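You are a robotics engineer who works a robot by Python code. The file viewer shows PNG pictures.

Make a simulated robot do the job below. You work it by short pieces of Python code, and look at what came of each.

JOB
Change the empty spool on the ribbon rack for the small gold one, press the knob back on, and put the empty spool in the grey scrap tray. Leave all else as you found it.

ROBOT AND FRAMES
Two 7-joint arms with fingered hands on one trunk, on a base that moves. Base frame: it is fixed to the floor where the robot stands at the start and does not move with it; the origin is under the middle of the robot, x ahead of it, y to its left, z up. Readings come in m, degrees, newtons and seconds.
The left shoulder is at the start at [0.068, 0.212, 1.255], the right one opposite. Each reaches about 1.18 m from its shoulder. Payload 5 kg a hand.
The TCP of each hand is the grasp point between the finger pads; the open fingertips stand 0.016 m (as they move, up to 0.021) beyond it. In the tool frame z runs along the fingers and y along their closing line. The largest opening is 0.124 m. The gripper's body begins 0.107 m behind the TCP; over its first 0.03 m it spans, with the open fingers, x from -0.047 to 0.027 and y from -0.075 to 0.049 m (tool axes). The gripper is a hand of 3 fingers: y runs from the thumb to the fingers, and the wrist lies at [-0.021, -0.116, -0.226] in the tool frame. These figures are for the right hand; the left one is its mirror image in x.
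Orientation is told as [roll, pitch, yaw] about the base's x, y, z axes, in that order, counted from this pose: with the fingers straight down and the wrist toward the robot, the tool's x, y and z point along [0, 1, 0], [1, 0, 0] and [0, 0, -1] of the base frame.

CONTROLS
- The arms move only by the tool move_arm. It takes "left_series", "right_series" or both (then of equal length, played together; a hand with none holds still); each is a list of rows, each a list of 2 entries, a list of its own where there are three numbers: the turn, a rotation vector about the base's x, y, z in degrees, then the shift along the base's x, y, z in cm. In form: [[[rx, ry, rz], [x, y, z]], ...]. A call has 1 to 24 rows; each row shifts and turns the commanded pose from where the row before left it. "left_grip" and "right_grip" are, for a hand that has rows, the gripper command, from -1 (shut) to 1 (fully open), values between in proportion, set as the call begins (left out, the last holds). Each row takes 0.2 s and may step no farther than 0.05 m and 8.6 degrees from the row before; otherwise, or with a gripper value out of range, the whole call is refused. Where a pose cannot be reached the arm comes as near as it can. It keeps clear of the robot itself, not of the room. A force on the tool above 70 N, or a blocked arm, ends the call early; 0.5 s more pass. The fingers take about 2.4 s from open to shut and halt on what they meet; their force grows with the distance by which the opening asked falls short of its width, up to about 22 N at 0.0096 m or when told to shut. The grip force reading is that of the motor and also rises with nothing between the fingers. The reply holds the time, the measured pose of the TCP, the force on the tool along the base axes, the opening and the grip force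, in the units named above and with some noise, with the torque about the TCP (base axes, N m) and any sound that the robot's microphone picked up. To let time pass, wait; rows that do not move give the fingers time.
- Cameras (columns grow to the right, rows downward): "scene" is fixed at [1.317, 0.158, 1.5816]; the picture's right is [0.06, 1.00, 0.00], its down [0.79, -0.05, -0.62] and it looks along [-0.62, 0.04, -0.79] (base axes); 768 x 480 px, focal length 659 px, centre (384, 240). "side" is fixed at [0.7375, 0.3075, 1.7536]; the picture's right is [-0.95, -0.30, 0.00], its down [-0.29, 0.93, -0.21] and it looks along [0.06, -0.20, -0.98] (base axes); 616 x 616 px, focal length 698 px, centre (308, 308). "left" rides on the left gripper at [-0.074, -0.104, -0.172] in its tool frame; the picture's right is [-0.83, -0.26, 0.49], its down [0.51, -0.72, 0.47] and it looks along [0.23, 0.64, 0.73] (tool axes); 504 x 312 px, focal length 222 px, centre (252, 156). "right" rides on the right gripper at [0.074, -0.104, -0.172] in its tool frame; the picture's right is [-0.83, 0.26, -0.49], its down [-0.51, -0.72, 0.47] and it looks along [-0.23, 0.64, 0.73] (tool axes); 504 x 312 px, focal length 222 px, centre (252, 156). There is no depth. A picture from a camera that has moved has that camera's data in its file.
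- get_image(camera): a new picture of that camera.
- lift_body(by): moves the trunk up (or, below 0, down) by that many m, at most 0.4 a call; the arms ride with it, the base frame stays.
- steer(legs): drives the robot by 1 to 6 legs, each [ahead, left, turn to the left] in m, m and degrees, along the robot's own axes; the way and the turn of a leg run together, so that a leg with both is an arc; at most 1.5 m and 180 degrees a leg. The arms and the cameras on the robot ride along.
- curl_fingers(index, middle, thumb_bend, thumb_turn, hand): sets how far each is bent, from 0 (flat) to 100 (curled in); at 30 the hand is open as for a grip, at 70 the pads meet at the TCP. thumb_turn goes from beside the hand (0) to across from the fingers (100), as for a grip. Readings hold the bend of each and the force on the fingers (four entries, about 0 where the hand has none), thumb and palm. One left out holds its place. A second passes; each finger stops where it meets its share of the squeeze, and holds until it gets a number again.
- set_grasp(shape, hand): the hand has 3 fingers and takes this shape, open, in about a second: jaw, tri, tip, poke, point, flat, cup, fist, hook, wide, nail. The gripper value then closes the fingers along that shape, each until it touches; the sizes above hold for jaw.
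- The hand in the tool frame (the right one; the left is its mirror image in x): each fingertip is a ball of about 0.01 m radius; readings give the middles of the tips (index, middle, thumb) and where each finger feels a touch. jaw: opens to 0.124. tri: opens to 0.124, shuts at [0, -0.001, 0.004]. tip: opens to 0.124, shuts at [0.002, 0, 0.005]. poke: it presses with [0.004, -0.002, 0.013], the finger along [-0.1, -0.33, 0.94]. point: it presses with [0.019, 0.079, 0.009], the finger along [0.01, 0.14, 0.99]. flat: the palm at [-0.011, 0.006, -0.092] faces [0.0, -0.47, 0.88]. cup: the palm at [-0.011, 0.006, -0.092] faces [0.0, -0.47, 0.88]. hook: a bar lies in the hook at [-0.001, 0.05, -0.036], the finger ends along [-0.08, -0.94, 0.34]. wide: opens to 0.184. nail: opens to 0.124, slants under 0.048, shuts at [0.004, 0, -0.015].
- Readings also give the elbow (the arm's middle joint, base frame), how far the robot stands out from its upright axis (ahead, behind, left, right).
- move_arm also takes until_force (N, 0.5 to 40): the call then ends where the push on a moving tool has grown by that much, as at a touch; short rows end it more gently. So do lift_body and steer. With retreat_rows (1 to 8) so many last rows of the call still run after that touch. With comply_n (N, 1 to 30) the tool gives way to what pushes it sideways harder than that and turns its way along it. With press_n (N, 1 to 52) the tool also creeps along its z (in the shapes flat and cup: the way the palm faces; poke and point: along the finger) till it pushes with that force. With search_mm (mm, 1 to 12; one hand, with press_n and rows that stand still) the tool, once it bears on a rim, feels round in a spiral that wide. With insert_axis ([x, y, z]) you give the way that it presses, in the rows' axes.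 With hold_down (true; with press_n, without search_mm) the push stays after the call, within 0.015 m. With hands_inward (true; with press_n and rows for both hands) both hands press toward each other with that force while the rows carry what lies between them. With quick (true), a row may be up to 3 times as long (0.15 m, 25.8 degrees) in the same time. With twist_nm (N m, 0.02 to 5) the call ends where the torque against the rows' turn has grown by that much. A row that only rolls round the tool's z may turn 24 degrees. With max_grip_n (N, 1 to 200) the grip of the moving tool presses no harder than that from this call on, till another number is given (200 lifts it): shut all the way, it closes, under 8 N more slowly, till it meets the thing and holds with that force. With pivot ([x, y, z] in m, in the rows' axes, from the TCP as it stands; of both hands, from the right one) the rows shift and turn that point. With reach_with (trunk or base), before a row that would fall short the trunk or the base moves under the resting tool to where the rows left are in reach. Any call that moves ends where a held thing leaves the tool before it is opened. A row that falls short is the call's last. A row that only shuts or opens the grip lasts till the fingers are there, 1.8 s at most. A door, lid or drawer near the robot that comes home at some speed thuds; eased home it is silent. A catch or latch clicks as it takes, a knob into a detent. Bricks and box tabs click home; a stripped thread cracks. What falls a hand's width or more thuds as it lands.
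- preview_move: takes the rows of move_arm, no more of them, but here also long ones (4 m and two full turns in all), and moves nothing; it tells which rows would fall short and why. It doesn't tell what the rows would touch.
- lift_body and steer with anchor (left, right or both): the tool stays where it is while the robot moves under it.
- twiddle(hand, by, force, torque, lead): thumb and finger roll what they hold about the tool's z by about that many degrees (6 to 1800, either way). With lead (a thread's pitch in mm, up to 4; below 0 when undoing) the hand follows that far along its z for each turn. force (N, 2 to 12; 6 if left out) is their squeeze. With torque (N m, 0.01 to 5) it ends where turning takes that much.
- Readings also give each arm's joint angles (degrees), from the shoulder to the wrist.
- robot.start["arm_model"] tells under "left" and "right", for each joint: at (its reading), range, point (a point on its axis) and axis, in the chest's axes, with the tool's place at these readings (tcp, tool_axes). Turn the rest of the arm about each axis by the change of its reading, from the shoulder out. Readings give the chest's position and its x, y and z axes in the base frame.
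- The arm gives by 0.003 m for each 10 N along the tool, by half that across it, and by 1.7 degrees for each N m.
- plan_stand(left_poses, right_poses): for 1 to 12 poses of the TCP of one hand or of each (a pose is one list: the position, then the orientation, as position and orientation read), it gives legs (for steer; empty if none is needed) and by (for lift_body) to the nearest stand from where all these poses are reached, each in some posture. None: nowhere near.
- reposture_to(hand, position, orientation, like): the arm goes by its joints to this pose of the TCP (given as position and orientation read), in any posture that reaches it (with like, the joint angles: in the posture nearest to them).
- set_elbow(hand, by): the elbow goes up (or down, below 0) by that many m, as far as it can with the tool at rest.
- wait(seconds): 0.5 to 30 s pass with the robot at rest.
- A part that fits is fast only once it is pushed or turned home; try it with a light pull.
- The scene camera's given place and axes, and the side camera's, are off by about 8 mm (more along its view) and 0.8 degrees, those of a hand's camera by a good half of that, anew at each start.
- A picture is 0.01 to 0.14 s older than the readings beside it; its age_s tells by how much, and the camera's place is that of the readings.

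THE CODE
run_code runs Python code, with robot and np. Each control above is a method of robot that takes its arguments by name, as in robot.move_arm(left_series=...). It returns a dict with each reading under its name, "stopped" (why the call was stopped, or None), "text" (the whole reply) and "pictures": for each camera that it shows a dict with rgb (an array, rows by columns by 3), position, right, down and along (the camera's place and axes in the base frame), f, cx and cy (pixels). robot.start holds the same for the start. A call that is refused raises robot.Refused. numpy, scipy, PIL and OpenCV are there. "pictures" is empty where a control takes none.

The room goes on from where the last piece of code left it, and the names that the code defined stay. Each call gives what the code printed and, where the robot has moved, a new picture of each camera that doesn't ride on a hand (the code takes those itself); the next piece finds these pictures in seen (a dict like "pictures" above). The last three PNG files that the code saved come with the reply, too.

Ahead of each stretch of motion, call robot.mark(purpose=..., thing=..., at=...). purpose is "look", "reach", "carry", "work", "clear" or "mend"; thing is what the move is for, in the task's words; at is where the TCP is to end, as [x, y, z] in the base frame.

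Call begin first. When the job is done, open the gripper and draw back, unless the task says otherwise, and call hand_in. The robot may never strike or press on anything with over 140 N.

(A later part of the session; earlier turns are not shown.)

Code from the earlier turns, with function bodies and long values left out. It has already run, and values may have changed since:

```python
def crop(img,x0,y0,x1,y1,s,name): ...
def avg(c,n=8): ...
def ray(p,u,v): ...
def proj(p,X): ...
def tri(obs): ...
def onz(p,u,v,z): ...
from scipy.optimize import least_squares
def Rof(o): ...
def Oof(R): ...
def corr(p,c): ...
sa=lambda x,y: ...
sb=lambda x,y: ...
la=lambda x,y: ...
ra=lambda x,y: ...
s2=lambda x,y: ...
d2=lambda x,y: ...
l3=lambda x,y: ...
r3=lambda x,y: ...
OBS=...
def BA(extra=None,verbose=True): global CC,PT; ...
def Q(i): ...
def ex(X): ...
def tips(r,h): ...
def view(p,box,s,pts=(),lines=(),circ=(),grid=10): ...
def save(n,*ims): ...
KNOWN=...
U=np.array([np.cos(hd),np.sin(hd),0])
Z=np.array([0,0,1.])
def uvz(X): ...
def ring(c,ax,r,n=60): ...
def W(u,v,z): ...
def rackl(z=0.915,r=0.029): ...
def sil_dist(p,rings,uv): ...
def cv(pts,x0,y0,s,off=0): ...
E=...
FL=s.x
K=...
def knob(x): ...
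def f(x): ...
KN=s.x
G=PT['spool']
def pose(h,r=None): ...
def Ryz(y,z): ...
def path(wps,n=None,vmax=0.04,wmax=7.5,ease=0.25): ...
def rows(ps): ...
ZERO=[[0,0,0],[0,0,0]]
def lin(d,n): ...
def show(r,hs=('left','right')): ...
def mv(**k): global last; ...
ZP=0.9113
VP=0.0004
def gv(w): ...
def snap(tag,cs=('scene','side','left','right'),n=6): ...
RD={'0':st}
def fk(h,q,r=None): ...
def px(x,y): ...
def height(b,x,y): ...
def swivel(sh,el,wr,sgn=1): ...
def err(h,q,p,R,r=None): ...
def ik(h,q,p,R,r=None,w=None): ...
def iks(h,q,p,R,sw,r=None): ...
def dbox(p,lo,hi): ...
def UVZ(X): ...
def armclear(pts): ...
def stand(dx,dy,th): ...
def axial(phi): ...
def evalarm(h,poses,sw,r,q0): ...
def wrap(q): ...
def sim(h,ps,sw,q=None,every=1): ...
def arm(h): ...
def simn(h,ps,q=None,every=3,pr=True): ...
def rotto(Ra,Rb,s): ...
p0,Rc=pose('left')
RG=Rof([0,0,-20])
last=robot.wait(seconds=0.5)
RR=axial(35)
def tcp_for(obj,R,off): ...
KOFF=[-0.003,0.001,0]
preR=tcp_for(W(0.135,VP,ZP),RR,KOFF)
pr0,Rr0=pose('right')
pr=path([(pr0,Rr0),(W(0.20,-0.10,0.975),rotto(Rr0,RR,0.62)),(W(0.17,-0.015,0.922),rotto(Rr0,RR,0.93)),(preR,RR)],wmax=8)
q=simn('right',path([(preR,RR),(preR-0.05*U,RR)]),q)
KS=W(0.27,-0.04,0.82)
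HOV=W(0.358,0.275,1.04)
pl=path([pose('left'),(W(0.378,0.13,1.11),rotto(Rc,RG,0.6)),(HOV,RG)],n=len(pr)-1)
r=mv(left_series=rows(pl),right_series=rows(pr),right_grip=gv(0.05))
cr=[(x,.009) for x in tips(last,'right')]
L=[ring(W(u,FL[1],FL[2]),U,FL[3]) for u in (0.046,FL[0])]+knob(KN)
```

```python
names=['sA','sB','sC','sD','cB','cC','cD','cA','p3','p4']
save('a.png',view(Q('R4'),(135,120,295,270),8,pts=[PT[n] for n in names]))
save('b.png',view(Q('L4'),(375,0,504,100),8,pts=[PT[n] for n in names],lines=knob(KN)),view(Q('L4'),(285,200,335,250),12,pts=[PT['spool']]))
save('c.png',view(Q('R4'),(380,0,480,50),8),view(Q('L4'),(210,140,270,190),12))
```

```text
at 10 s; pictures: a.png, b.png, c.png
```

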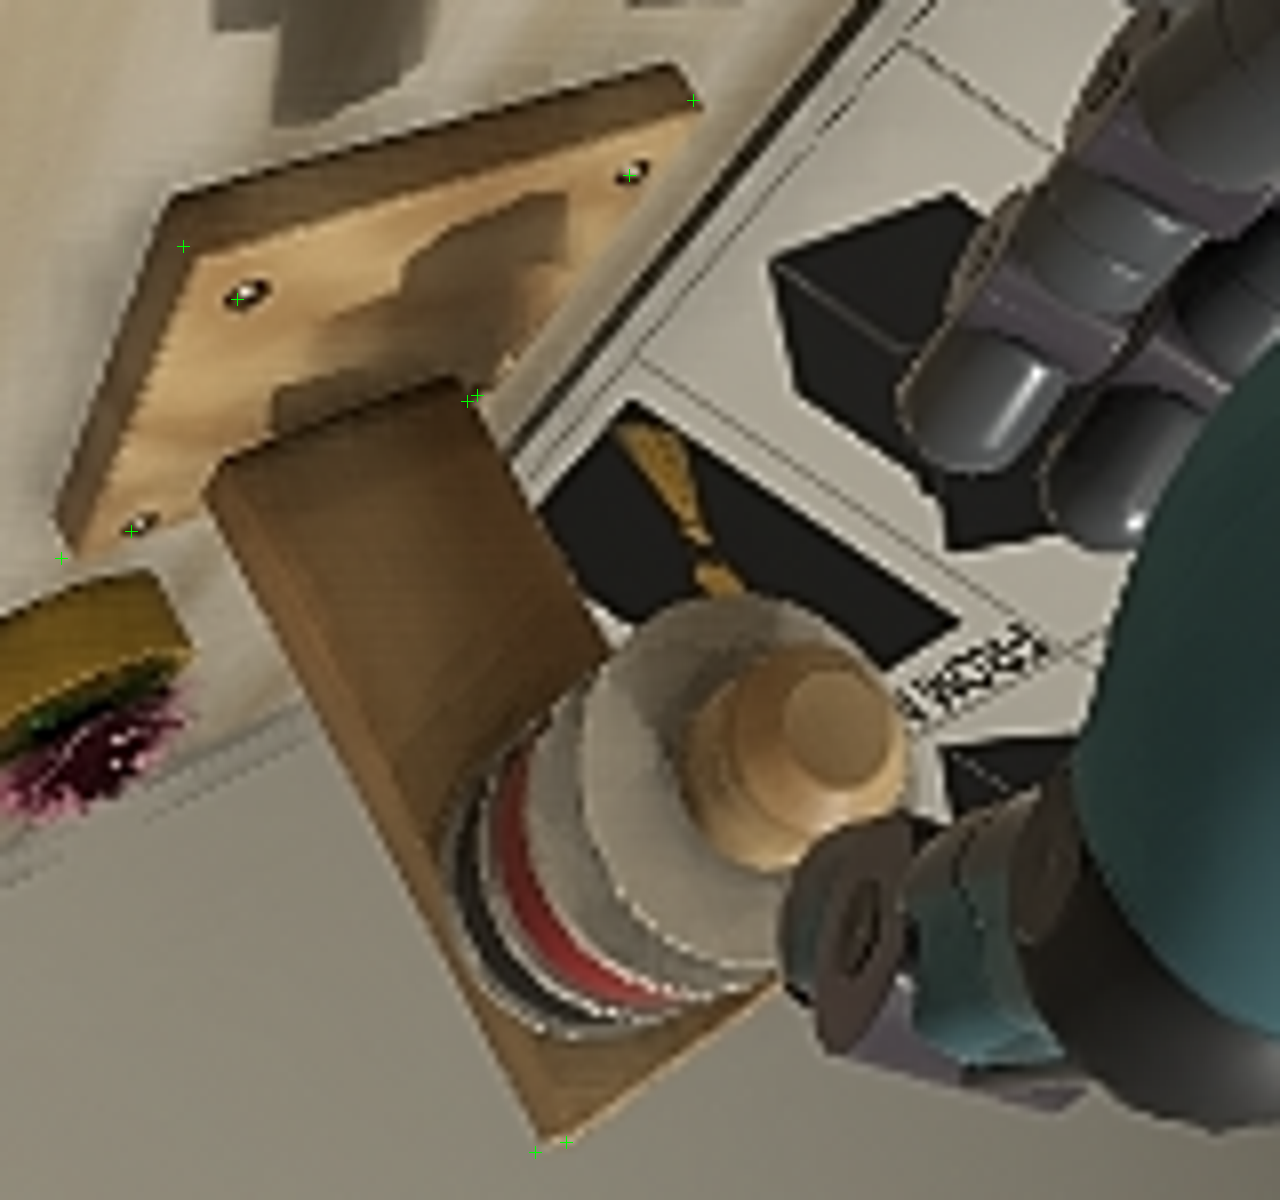

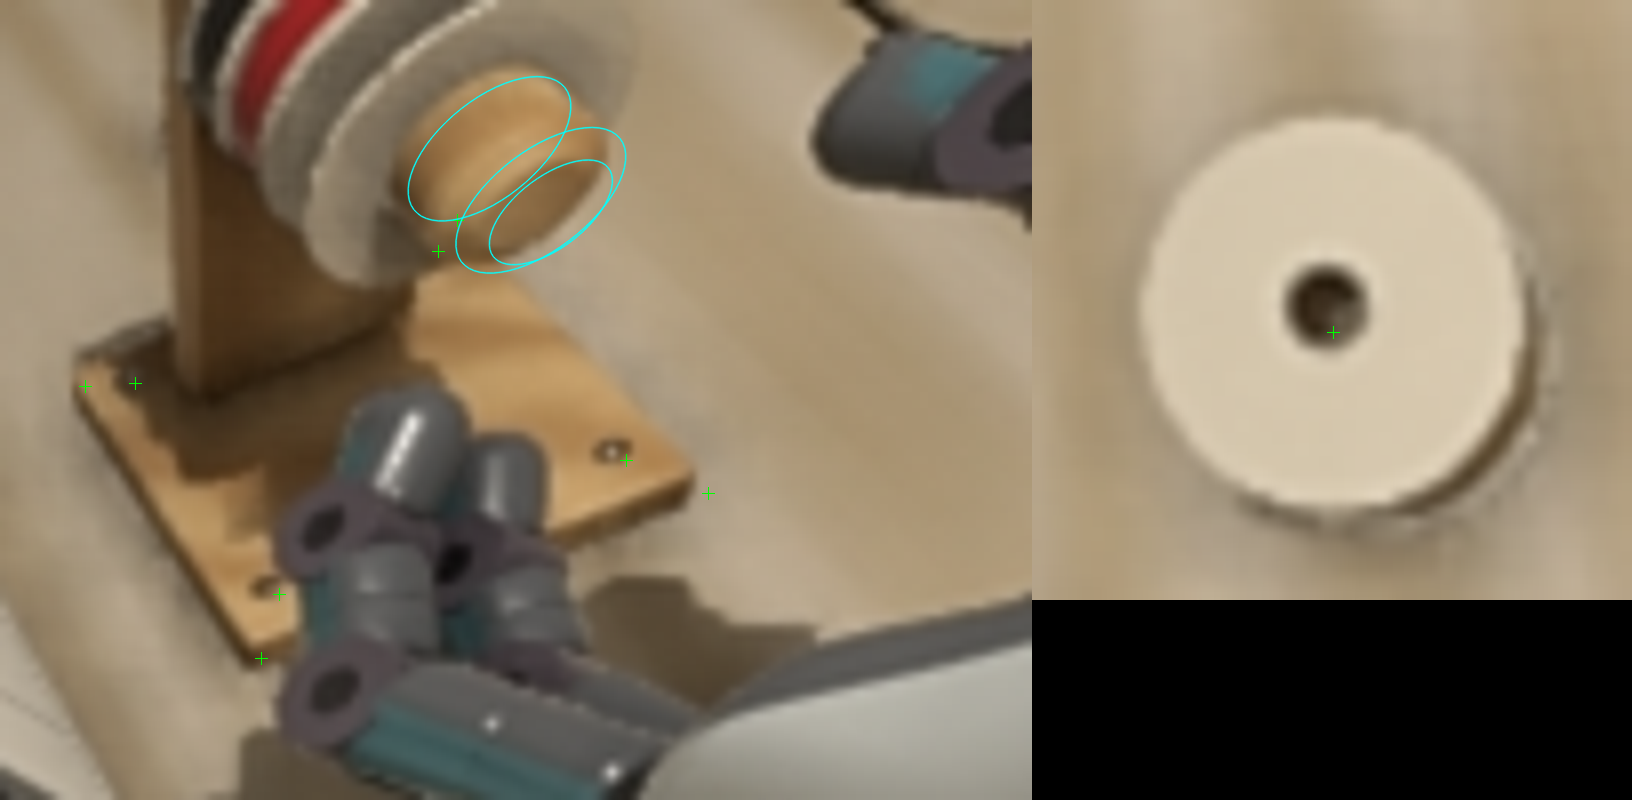

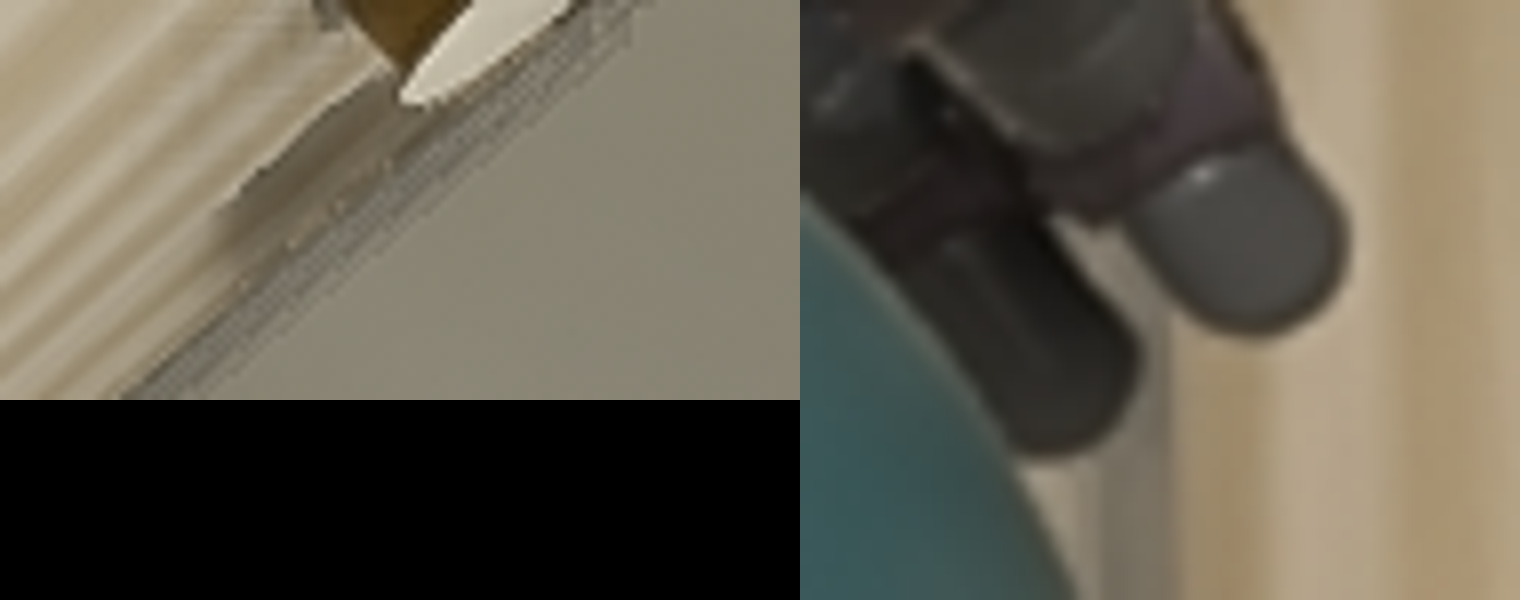

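```python
r4=lambda x,y,s=0.5:('R4',135+x/8,120+y/8,s)
l4=lambda x,y,s=0.6:('L4',375+x/8,y/8,s)
for n,o in dict(sC=[r4(247,294),l4(612,451)],sB=[r4(632,172),l4(268,587)],sD=[r4(141,523)],cC=[r4(190,254,.8),l4(695,478,.9)],cB=[r4(703,106,.8),l4(255,652,.9)],cD=[r4(73,560,.8)],p3=[r4(543,1143,.8)],cA=[l4(76,380,.9)],
   spool=[('L4',285+(1327-1032)/12,200+307/12,.3)],signtop=[('L4',805/3,240/3,.8)],signbot=[('L4',1252/3,449/3,.8),('R4',931/3,106/3,1.2)],signback=[('L4',925/3,544/3,.8),('R4',1125/3,125/3,.8)]).items(): OBS[n]+=o
OBS['knob']=[r4(836,716,.4),('D0',165+(1458-810)/9,140+705/9,.8),('R0',155+103/14,42+362/14,.8),('L0',310+318/14,385/14,.8),l4(548,207,1.)]
T4,TL4=tips(RD['4'],'right'),tips(RD['4'],'left')
KNOWN+=[('R4',T4[0],135+968/8,120+408/8,.7),('R4',T4[1],135+1106/8,120+487/8,.7),('L4',TL4[0],210+450/12,140+237/12,.6),('L4',TL4[1],210+243/12,140+362/12,.6),
('S4',T4[2],210+322/6,250+186/6,.7),('S4',T4[0],210+549/6,250+436/6,.7),('S4',T4[1],210+595/6,250+422/6,.7),
('D4',T4[2],180+566/6,160+374/6,.7),('D4',T4[0],180+374/6,160+580/6,.7),('D4',T4[1],180+318/6,160+590/6,.7)]
BA(ex)
for n in PT: print(n,uvz(PT[n]))
a=(PT['sB']+PT['sC']-PT['sA']-PT['sD']);print(np.degrees(np.arctan2(a[1],a[0])))
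E['R4']=cv([(720,596),(640,635),(587,720),(590,820),(650,915),(740,962),(800,612)],135,120,8)
def f(x): return np.concatenate([sil_dist(Q(i),[ring(W(x[0]-d,x[1],x[2]),U,x[3]) for d in (0,0.0015)],E[i]) for i in E])
s=least_squares(f,FL,x_scale=.001);print(s.x,np.round(s.fun,1));FL=s.x
K['R4']=cv([(800,642),(745,665),(690,730),(700,825),(770,872),(905,760),(875,670)],135,120,8)
def f(x): return np.concatenate([sil_dist(Q(i),knob(x),K[i]) for i in K]+[[(x[4]-.004)*300,(x[5]-.005)*300]])
s=least_squares(f,KN,x_scale=.001);print(s.x,np.round(s.fun,1));KN=s.x
L=[ring(W(u,FL[1],FL[2]),U,FL[3]) for u in (FL[0]-0.022,FL[0])]+knob(KN)
save('a.png',view(Q('R4'),(185,185,265,260),12,lines=L))
```

```text
cost 47.428575991668616
scene [2.0301 1.9076 0.9196] [ 0.2273 -0.0919 -0.1569]
side [ 5.8252 -3.3787 -5.0517] [-0.1337 -0.2012  0.5636]
left [-1.66    2.078  -1.0109] [ 0.2657 -0.1473  0.57  ]
right [-2.8903 -0.9284 -5.4255] [-0.2958  0.3356 -0.3761]
sA [1.0232 0.0074 0.8133] [0.7 0.6 0.6] {}
sB [0.9491 0.0614 0.8132] [0.6 0.4 0.5] {}
sC [0.9084 0.0052 0.813 ] [0.7 0.5 0.6] {}
sD [ 0.982  -0.0489  0.8132] [0.7 0.5 0.5] {}
cA [1.0382 0.0078 0.8102] [0.7 0.6 0.7] {}
cB [0.9426 0.0771 0.8102] [0.6 0.4 0.6] {}
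cC [0.8905 0.0063 0.8101] [0.7 0.5 0.6] {'L4': [1.0, 0.6]}
cD [ 0.9864 -0.0639  0.8102] [0.8 0.6 0.6] {}
p1 [1.0135 0.0019 0.9438] [0.6 0.6 0.7] {}
p2 [0.9994 0.011  0.9438] [0.6 0.5 0.6] {}
p3 [ 0.9848 -0.0377  0.944 ] [0.6 0.5 0.6] {}
p4 [ 0.9712 -0.0282  0.9438] [0.6 0.5 0.6] {}
spool [0.8855 0.4129 0.822 ] [0.6 0.5 1.1] {}
signtop [0.9325 0.3189 1.0645] [0.8 0.6 0.9] {}
signbot [0.8464 0.1962 0.8031] [0.8 0.7 1.1] {'L4': [-0.5, 1.4]}
signback [0.9558 0.3508 0.8028] [0.8 0.7 1. ] {}
tab2 [ 0.8602 -0.0955  0.8002] [0.9 0.9 1.5] {'S0': [0.5, -0.9], 'D0': [-1.1, -0.6]}
knob [0.9104 0.047  0.9091] [0.8 0.5 0.5] {'D0': [0.0, 0.9], 'R0': [-0.2, 1.1], 'L4': [-1.4, 1.1]}
K0 L0 [ 0.5 -2.1]
K1 L0 [-0.3 -0.5]
K2 L0 [-2.8 -5.5]
K3 R0 [-0.4 -0.7]
K4 R0 [ 0.2 -0.5]
K5 R0 [ 2.  -2.9]
K6 S0 [ 1.1 -0.2]
K7 S0 [-1.1  0.3]
K8 S0 [-0.6 -0.3]
K9 S0 [-0.4  0.6]
K10 S0 [-0.3  0.4]
K11 D0 [-0.1  1. ]
K12 D0 [-0.2 -1.1]
K13 D0 [0.9 1. ]
K14 R4 [ 0.4 -0.3]
K15 R4 [ 0.1 -0.1]
K16 L4 [0.2 0.8]
K17 L4 [-0.1  0.4]
K18 S4 [ 0.2 -0.5]
K19 S4 [0.3 0.7]
K20 S4 [-0.1 -0.4]
K21 D4 [0.6 0. ]
K22 D4 [ 0.6 -0.7]
K23 D4 [ 0.7 -0.3]
sA [-0.0213  0.035   0.8133]
sB [0.0704 0.0351 0.8132]
sC [ 0.0702 -0.0343  0.813 ]
sD [-0.0211 -0.0349  0.8132]
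cA [-0.0333  0.044   0.8102]
cB [0.0848 0.044  0.8102]
cC [ 0.0853 -0.0439  0.8101]
cD [-0.0335 -0.0444  0.8102]
p1 [-0.0168  0.0247  0.9438]
p2 [-0.      0.0238  0.9438]
p3 [-0.0168 -0.0241  0.944 ]
p4 [-0.0002 -0.0245  0.9438]
spool [0.3283 0.2821 0.822 ]
signtop [0.235  0.2337 1.0645]
signbot [0.2327 0.0838 0.8031]
signback [0.235  0.2732 0.8028]
tab2 [ 0.0501 -0.1441  0.8002]
knob [0.0932 0.0007 0.9091]
143.82584466724126
[0.0682 0.0004 0.9104 0.0279] [ 0.2  0.1 -0.4 -0.1 -0.   0.2  0.1  0.3 -0.1  0.1 -0.3  1.1  1.3  1.6
  1.   0.8 -0.2  0.6  0.7  0.4  0.6 -0.  -0.3  0.3 -0.1 -0.8 -0.4  0.2
 -0.2 -0.1 -0.6 -1.3 -1.2 -0.4]
[0.0004 0.9107 0.0136 0.093  0.0043 0.0039] [ 0.3  0.2  0.3  0.2 -0.3 -0.1 -0.5 -0.6  0.   0.4  0.1 -0.1  0.2 -0.1
  0.5 -0.   0.  -0.5  0.1 -0.7 -0.1  0.3  0.2 -0.2 -0.2 -0.4 -0.3 -0.6
  0.6  1.2 -0.2 -0.4  0.3 -0.5  0.3  0.1 -0.3]
at 10 s; pictures: a.png
```

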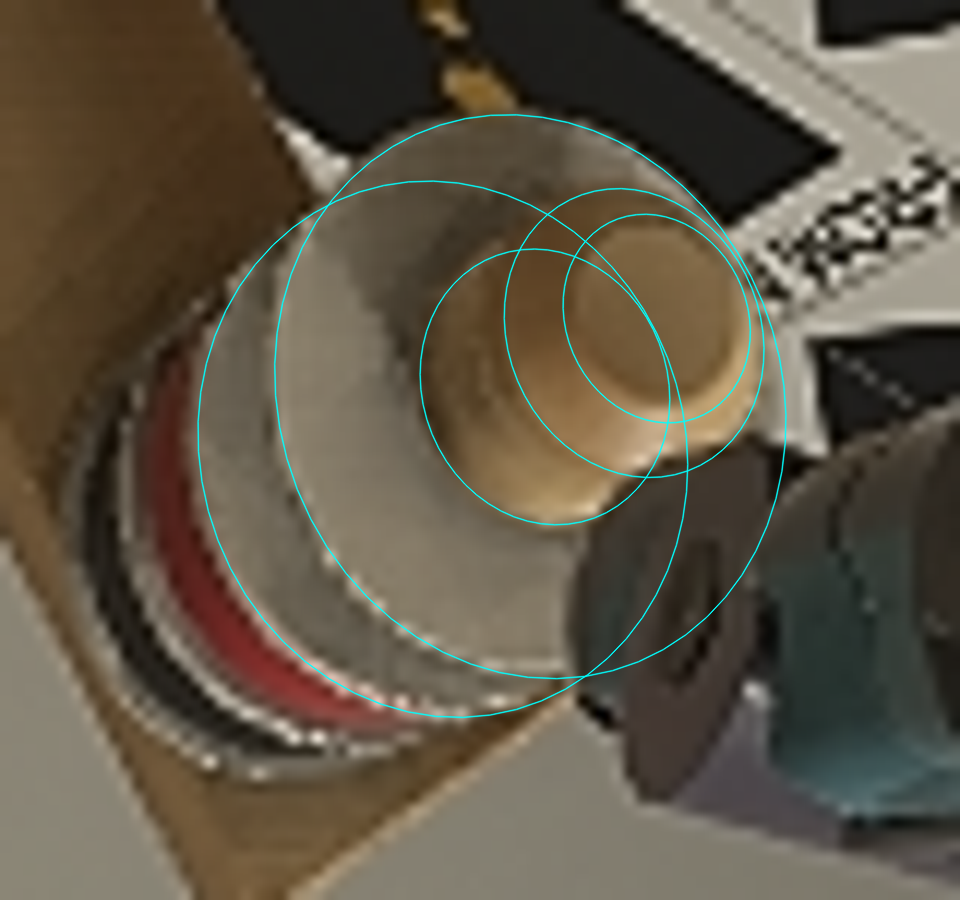

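```python
ZP=0.9103;VP=0.0004
gK=tcp_for(W(0.0875,VP,ZP),RR,KOFF)
robot.mark(purpose='reach',thing='knob',at=gK.tolist())
r=mv(right_series=rows(path([pose('right'),(gK,RR)],n=5)))
show(r,['right'])
if not r['stopped']:
    r=mv(right_series=[ZERO],right_grip=-1);show(r,['right'])
snap('5',['scene','side','right'],n=4)
cr=[(x,.01) for x in tips(last,'right')]
save('a.png',view(Q('S5'),(210,280,310,380),8,circ=cr),view(Q('D5'),(190,160,290,260),8,circ=cr))
```

```text
t 11.4 stopped None
right uvz [ 0.088  -0.0008  0.9089] {'position': [0.9137, 0.0428, 0.9089], 'orientation': [-90.1, 35.0, 54.1], 'wrist_force': [0.6, 0.8, 0.4], 'moment': [0.0, 0.04, 0.0], 'opening': 0.0499, 'grasp_force': 0.0, 'shape': 'jaw', 'bend': [54.0, 53.0, 53.0, 100.0], 'finger forces': [0.0, 0.0, 0.0, 0.0, 0.1, 0.0], 'fingertips': [[0.008, 0.0347, 0.0055], [-0.0144, 0.0345, 0.0049], [-0.0001, -0.0358, 0.0031]], 'joint angles': [100.1, 13.1, -100.6, 82.4, 2.7, -72.6, -18.5], 'elbow': [0.5245, -0.2868, 1.1171]}
{"right joints allow a turn about the tool's z of": [150.0, -110.0], 'trunk travel left (down, up)': [-0.448, 0.116], 'robot x, y, heading': [-0.0003, 0.001, -0.1], 'chest position': [0.0505, -0.0004, 1.2634], 'stops so far': 2}
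t 13.5 stopped None
right uvz [ 0.0878 -0.0011  0.9087] {'position': [0.9137, 0.0424, 0.9087], 'orientation': [-90.1, 35.0, 54.1], 'wrist_force': [0.3, -1.3, -0.4], 'mean force': [0.13, 0.37, 0.11], 'moment': [0.0, 0.0, -0.02], 'opening': 0.02, 'grasp_force': 15.2, 'shape': 'jaw', 'bend': [65.0, 65.0, 63.0, 100.0], 'finger forces': [9.5, 4.3, 0.0, 0.1, 13.7, 0.1], 'fingertips': [[0.0094, 0.0172, 0.0048], [-0.0156, 0.0178, 0.0041], [0.0009, -0.0211, 0.0037]], 'touch': [[0.0051, 0.0113, 0.0038], [-0.0108, 0.0119, 0.0041], [-0.0008, -0.0134, 0.0035]], 'joint angles': [100.1, 13.1, -100.6, 82.4, 2.7, -72.6, -18.5], 'elbow': [0.5245, -0.2868, 1.1171]}
{"right joints allow a turn about the tool's z of": [150.0, -110.0], 'trunk travel left (down, up)': [-0.448, 0.116], 'robot x, y, heading': [-0.0003, 0.001, -0.1], 'chest position': [0.0505, -0.0004, 1.2634], 'stops so far': 2}
at 13 s; pictures: scene, side, a.png
```

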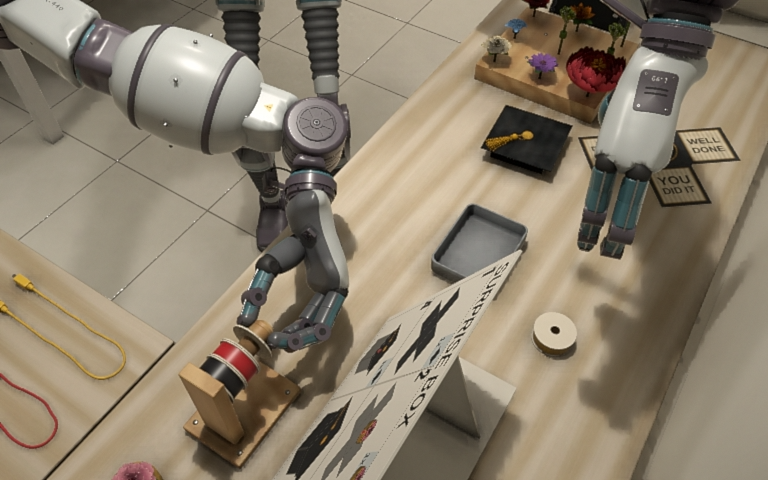

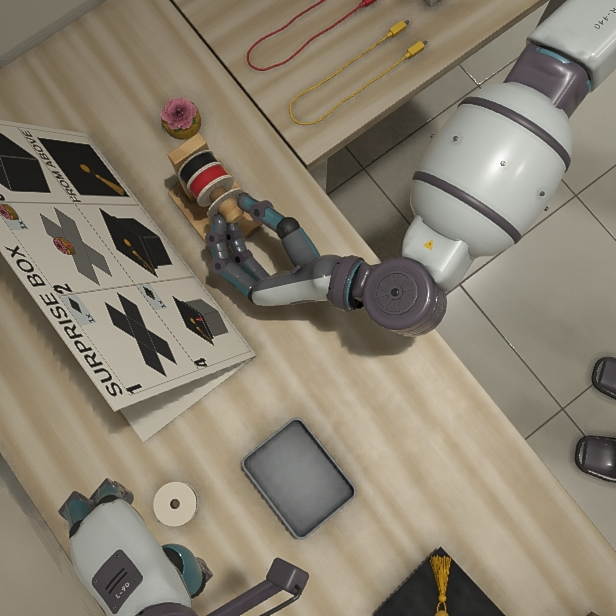

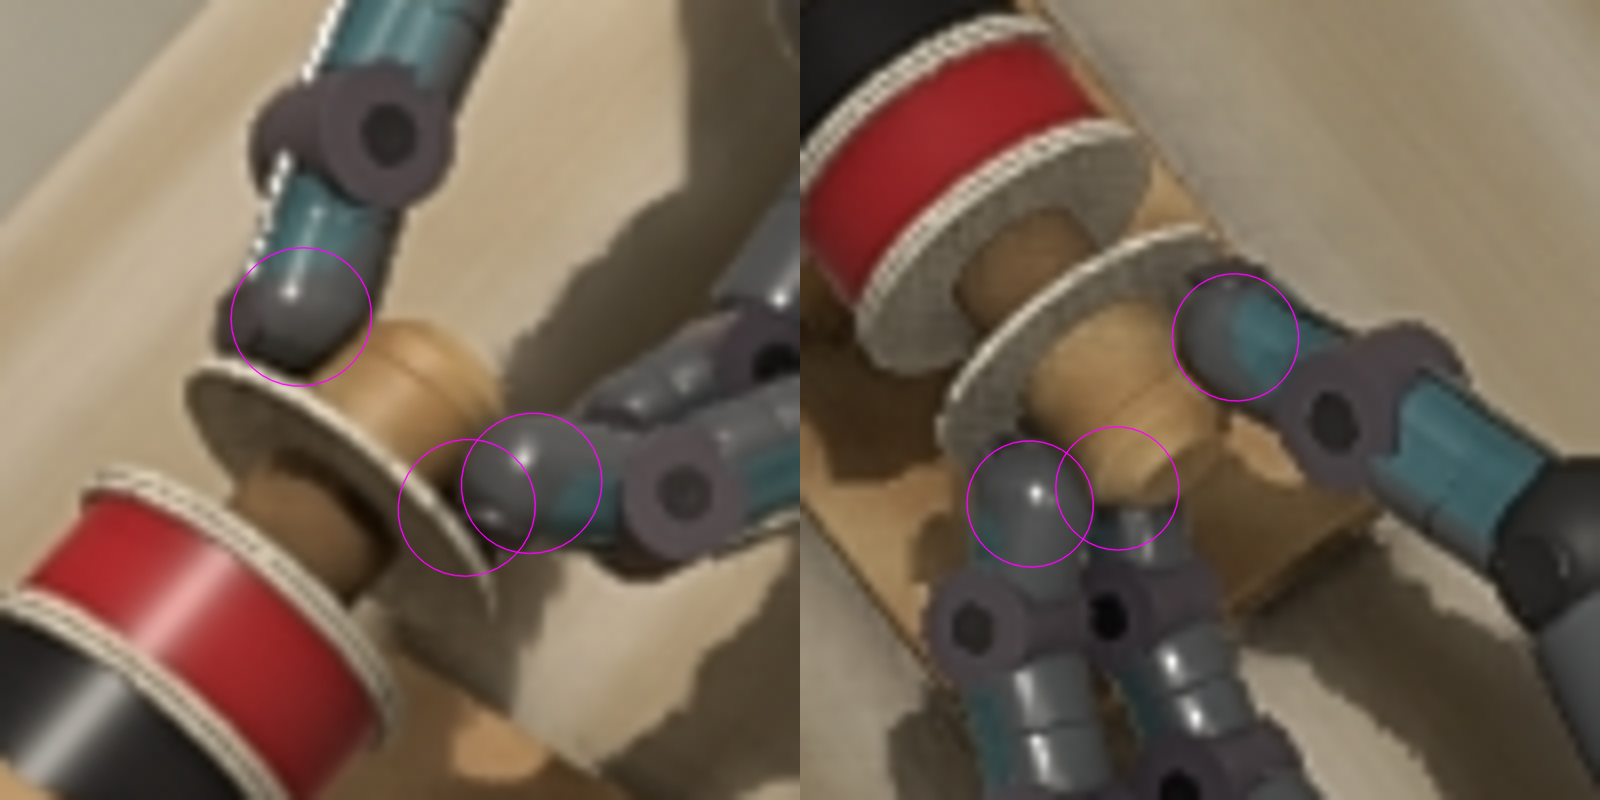

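```python
def circ3(t):
    t=np.array(t)[:,:2];A=np.c_[2*t,np.ones(3)];s=np.linalg.solve(A,(t**2).sum(1));return s[:2],np.sqrt(s[2]+s[0]**2+s[1]**2)
c,rad=circ3(last['right_touch']);p,R=pose('right');print(c,rad,uvz(p+R@[c[0],c[1],0]))
PK0=(p.copy(),R.copy())
robot.mark(purpose='work',thing='knob',at=(p+0.035*U).tolist())
r=mv(right_series=[[[0,0,0],(U*d).tolist()] for d in (0.3,0.4,0.5,0.5,0.6,0.6,0.6)],until_force=28);show(r,['right'])
snap('6',n=4)
cr=[(x,.01) for x in tips(last,'right')]
save('a.png',view(Q('S6'),(210,270,320,380),7),view(Q('D6'),(190,160,300,270),7))
save('b.png',view(Q('R6'),(185,150,295,260),7),view(Q('L6'),(380,0,490,110),7))
```

```text
[-0.0033  0.0002] 0.013869901816682123 [0.0878 0.001  0.9112]
t 15.4 stopped None
right uvz [ 0.1233 -0.0018  0.9081] {'position': [0.8846, 0.0627, 0.9081], 'orientation': [-90.1, 35.1, 54.1], 'wrist_force': [-0.2, 0.0, -0.3], 'moment': [-0.04, -0.01, 0.04], 'opening': 0.0182, 'grasp_force': 22.1, 'shape': 'jaw', 'bend': [66.0, 65.0, 63.0, 100.0], 'finger forces': [12.0, 7.9, 0.0, 0.0, 19.3, 0.0], 'fingertips': [[0.009, 0.0174, 0.005], [-0.0156, 0.0178, 0.0041], [-0.0005, -0.0199, 0.0034]], 'touch': [[0.0053, 0.011, 0.0045], [-0.0116, 0.0134, 0.0038], [-0.001, -0.0131, 0.0032]], 'joint angles': [99.8, 12.0, -101.1, 85.2, 2.5, -76.5, -17.7], 'elbow': [0.5245, -0.2769, 1.1145]}
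{"right joints allow a turn about the tool's z of": [160.0, -120.0], 'trunk travel left (down, up)': [-0.448, 0.116], 'robot x, y, heading': [-0.0003, 0.001, -0.1], 'chest position': [0.0503, -0.0004, 1.2636], 'heard': 'pop', 'stops so far': 2}
at 15 s; pictures: scene, side, a.png, b.png
```

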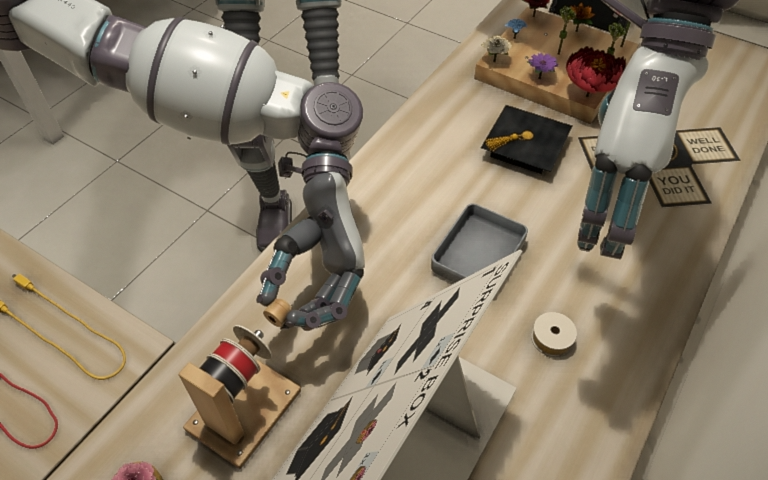

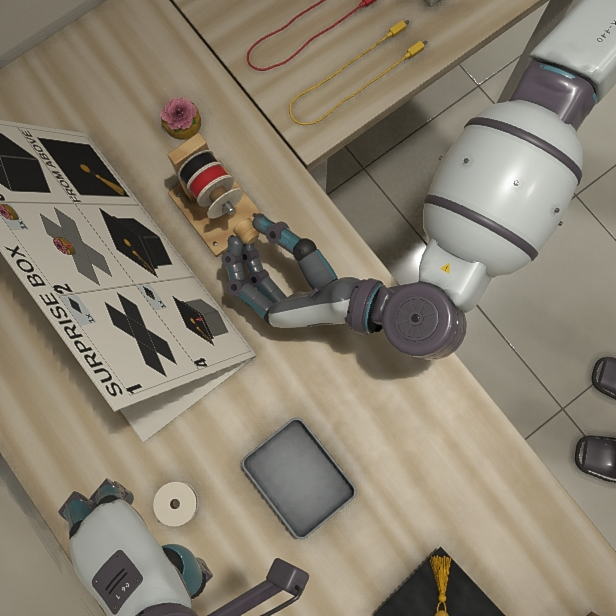

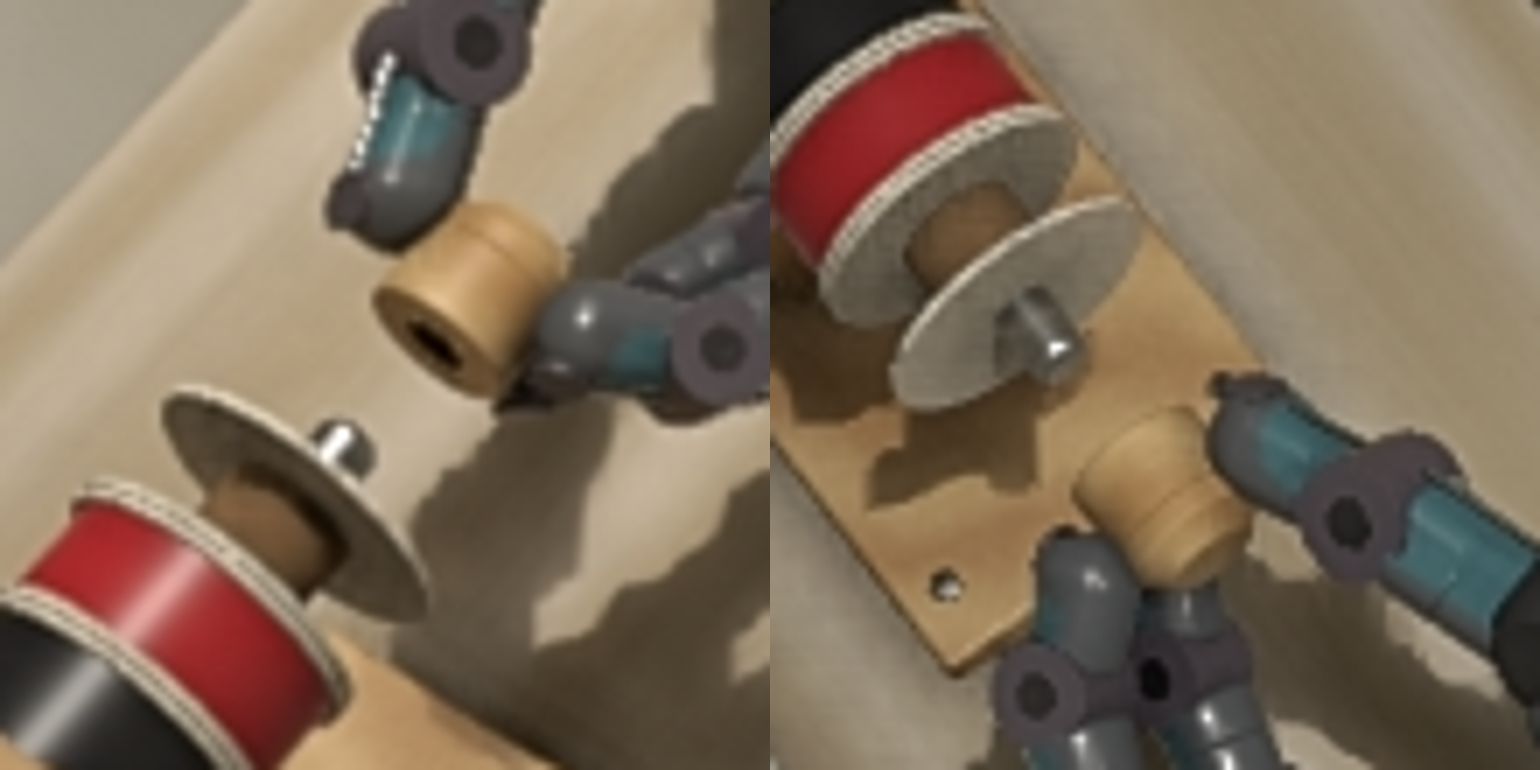

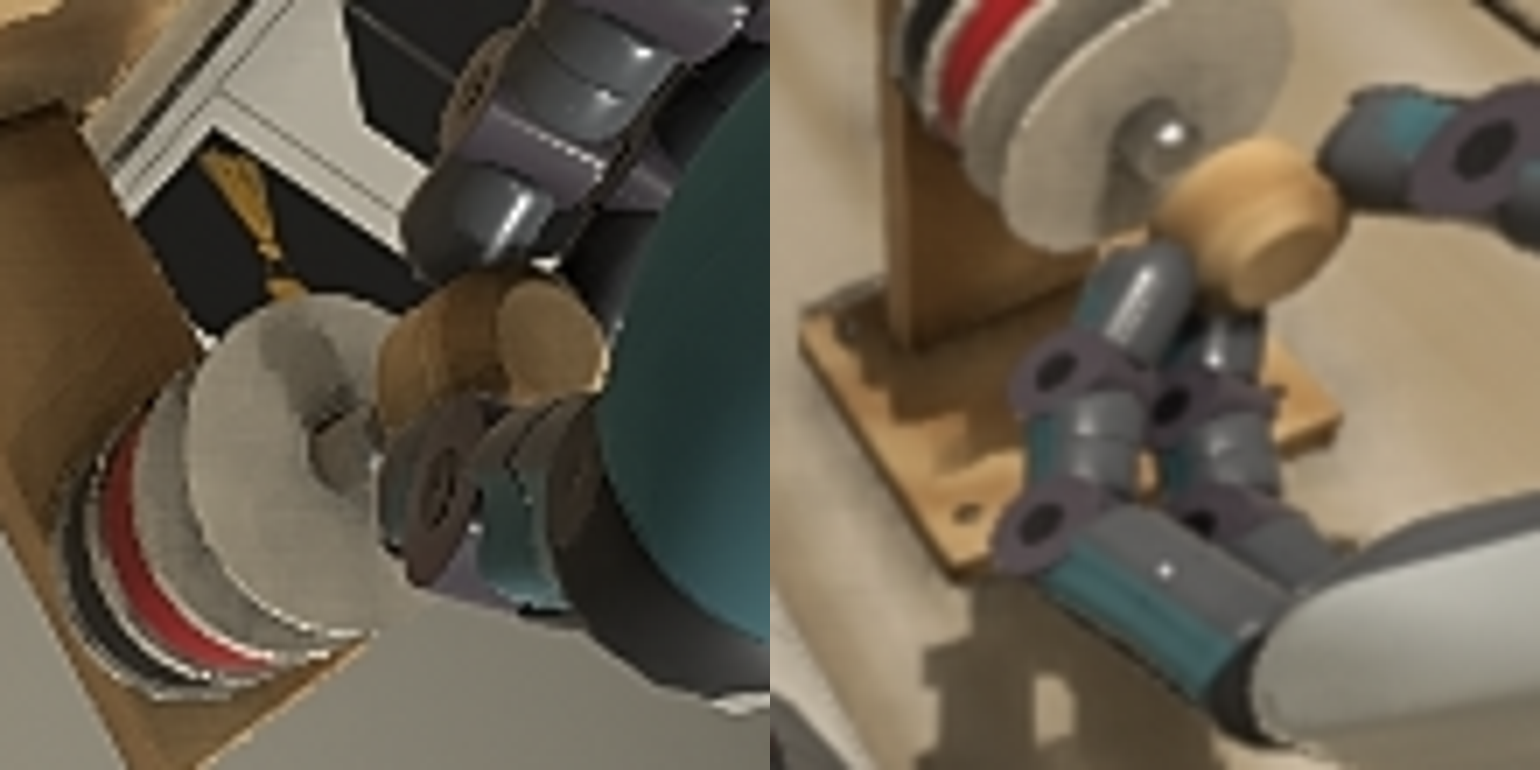

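```python
p,R=pose('right')
def knobT(p,R,x):
    c=p+R@[x[0],x[1],x[2]];ax=R@np.array([x[3],x[4],1.]);ax/=np.linalg.norm(ax)   # c: middle of the open end
    return [ring(c,ax,0.0136),ring(c-0.0197*ax,ax,0.0136),ring(c-0.024*ax,ax,0.009)]
KP={'S6':cv([(372,298),(385,335),(440,383),(480,396),(400,268),(485,200),(530,208),(568,268)],210,270,7),
'D6':cv([(1073,490),(1100,445),(1145,415),(1185,405),(1252,520),(1225,565),(1175,589),(1110,540)],190,160,7,770),
'R6':cv([(377,385),(395,330),(450,282),(603,355),(570,290)],185,150,7),
'L6':cv([(1262,136),(1200,160),(1152,215),(1250,310),(1305,280),(1345,225)],380,0,7,770)}
def f(x): return np.concatenate([sil_dist(Q(i),knobT(p,R,x),KP[i]) for i in KP]+[[x[3]*3,x[4]*3]])
s=least_squares(f,[-0.003,0,0.018,0,0],x_scale=[.001]*3+[.05]*2);print(s.x,np.round(s.fun,1));KH=s.x
peg=lambda ue=0.082,r=0.0053,v=0.0006,z=0.9108:[ring(W(0.068,v,z),U,r),ring(W(ue-0.0015,v,z),U,r),ring(W(ue,v,z),U,r-0.0015)]
L=knobT(p,R,KH)+peg()
save('a.png',view(Q('S6'),(235,290,305,360),11,lines=L),view(Q('D6'),(205,185,275,255),11,lines=L))
save('b.png',view(Q('R6'),(210,175,280,245),11,lines=L),view(Q('L6'),(410,0,480,70),11,lines=L))
```

```text
[-0.0044  0.0005  0.0199 -0.0136  0.0379] [ 0.2  0.1  0.1 -0.4 -0.3  0.7  1.7  0.4 -0.4  0.3 -0.2  0.2  0.3  0.7
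  0.5 -0.8  0.3  0.5  1.4 -0.7 -0.   0.3  1.1  1.1 -0.3 -0.8 -1.5 -0.
  0.1]
at 15 s; pictures: a.png, b.png
```

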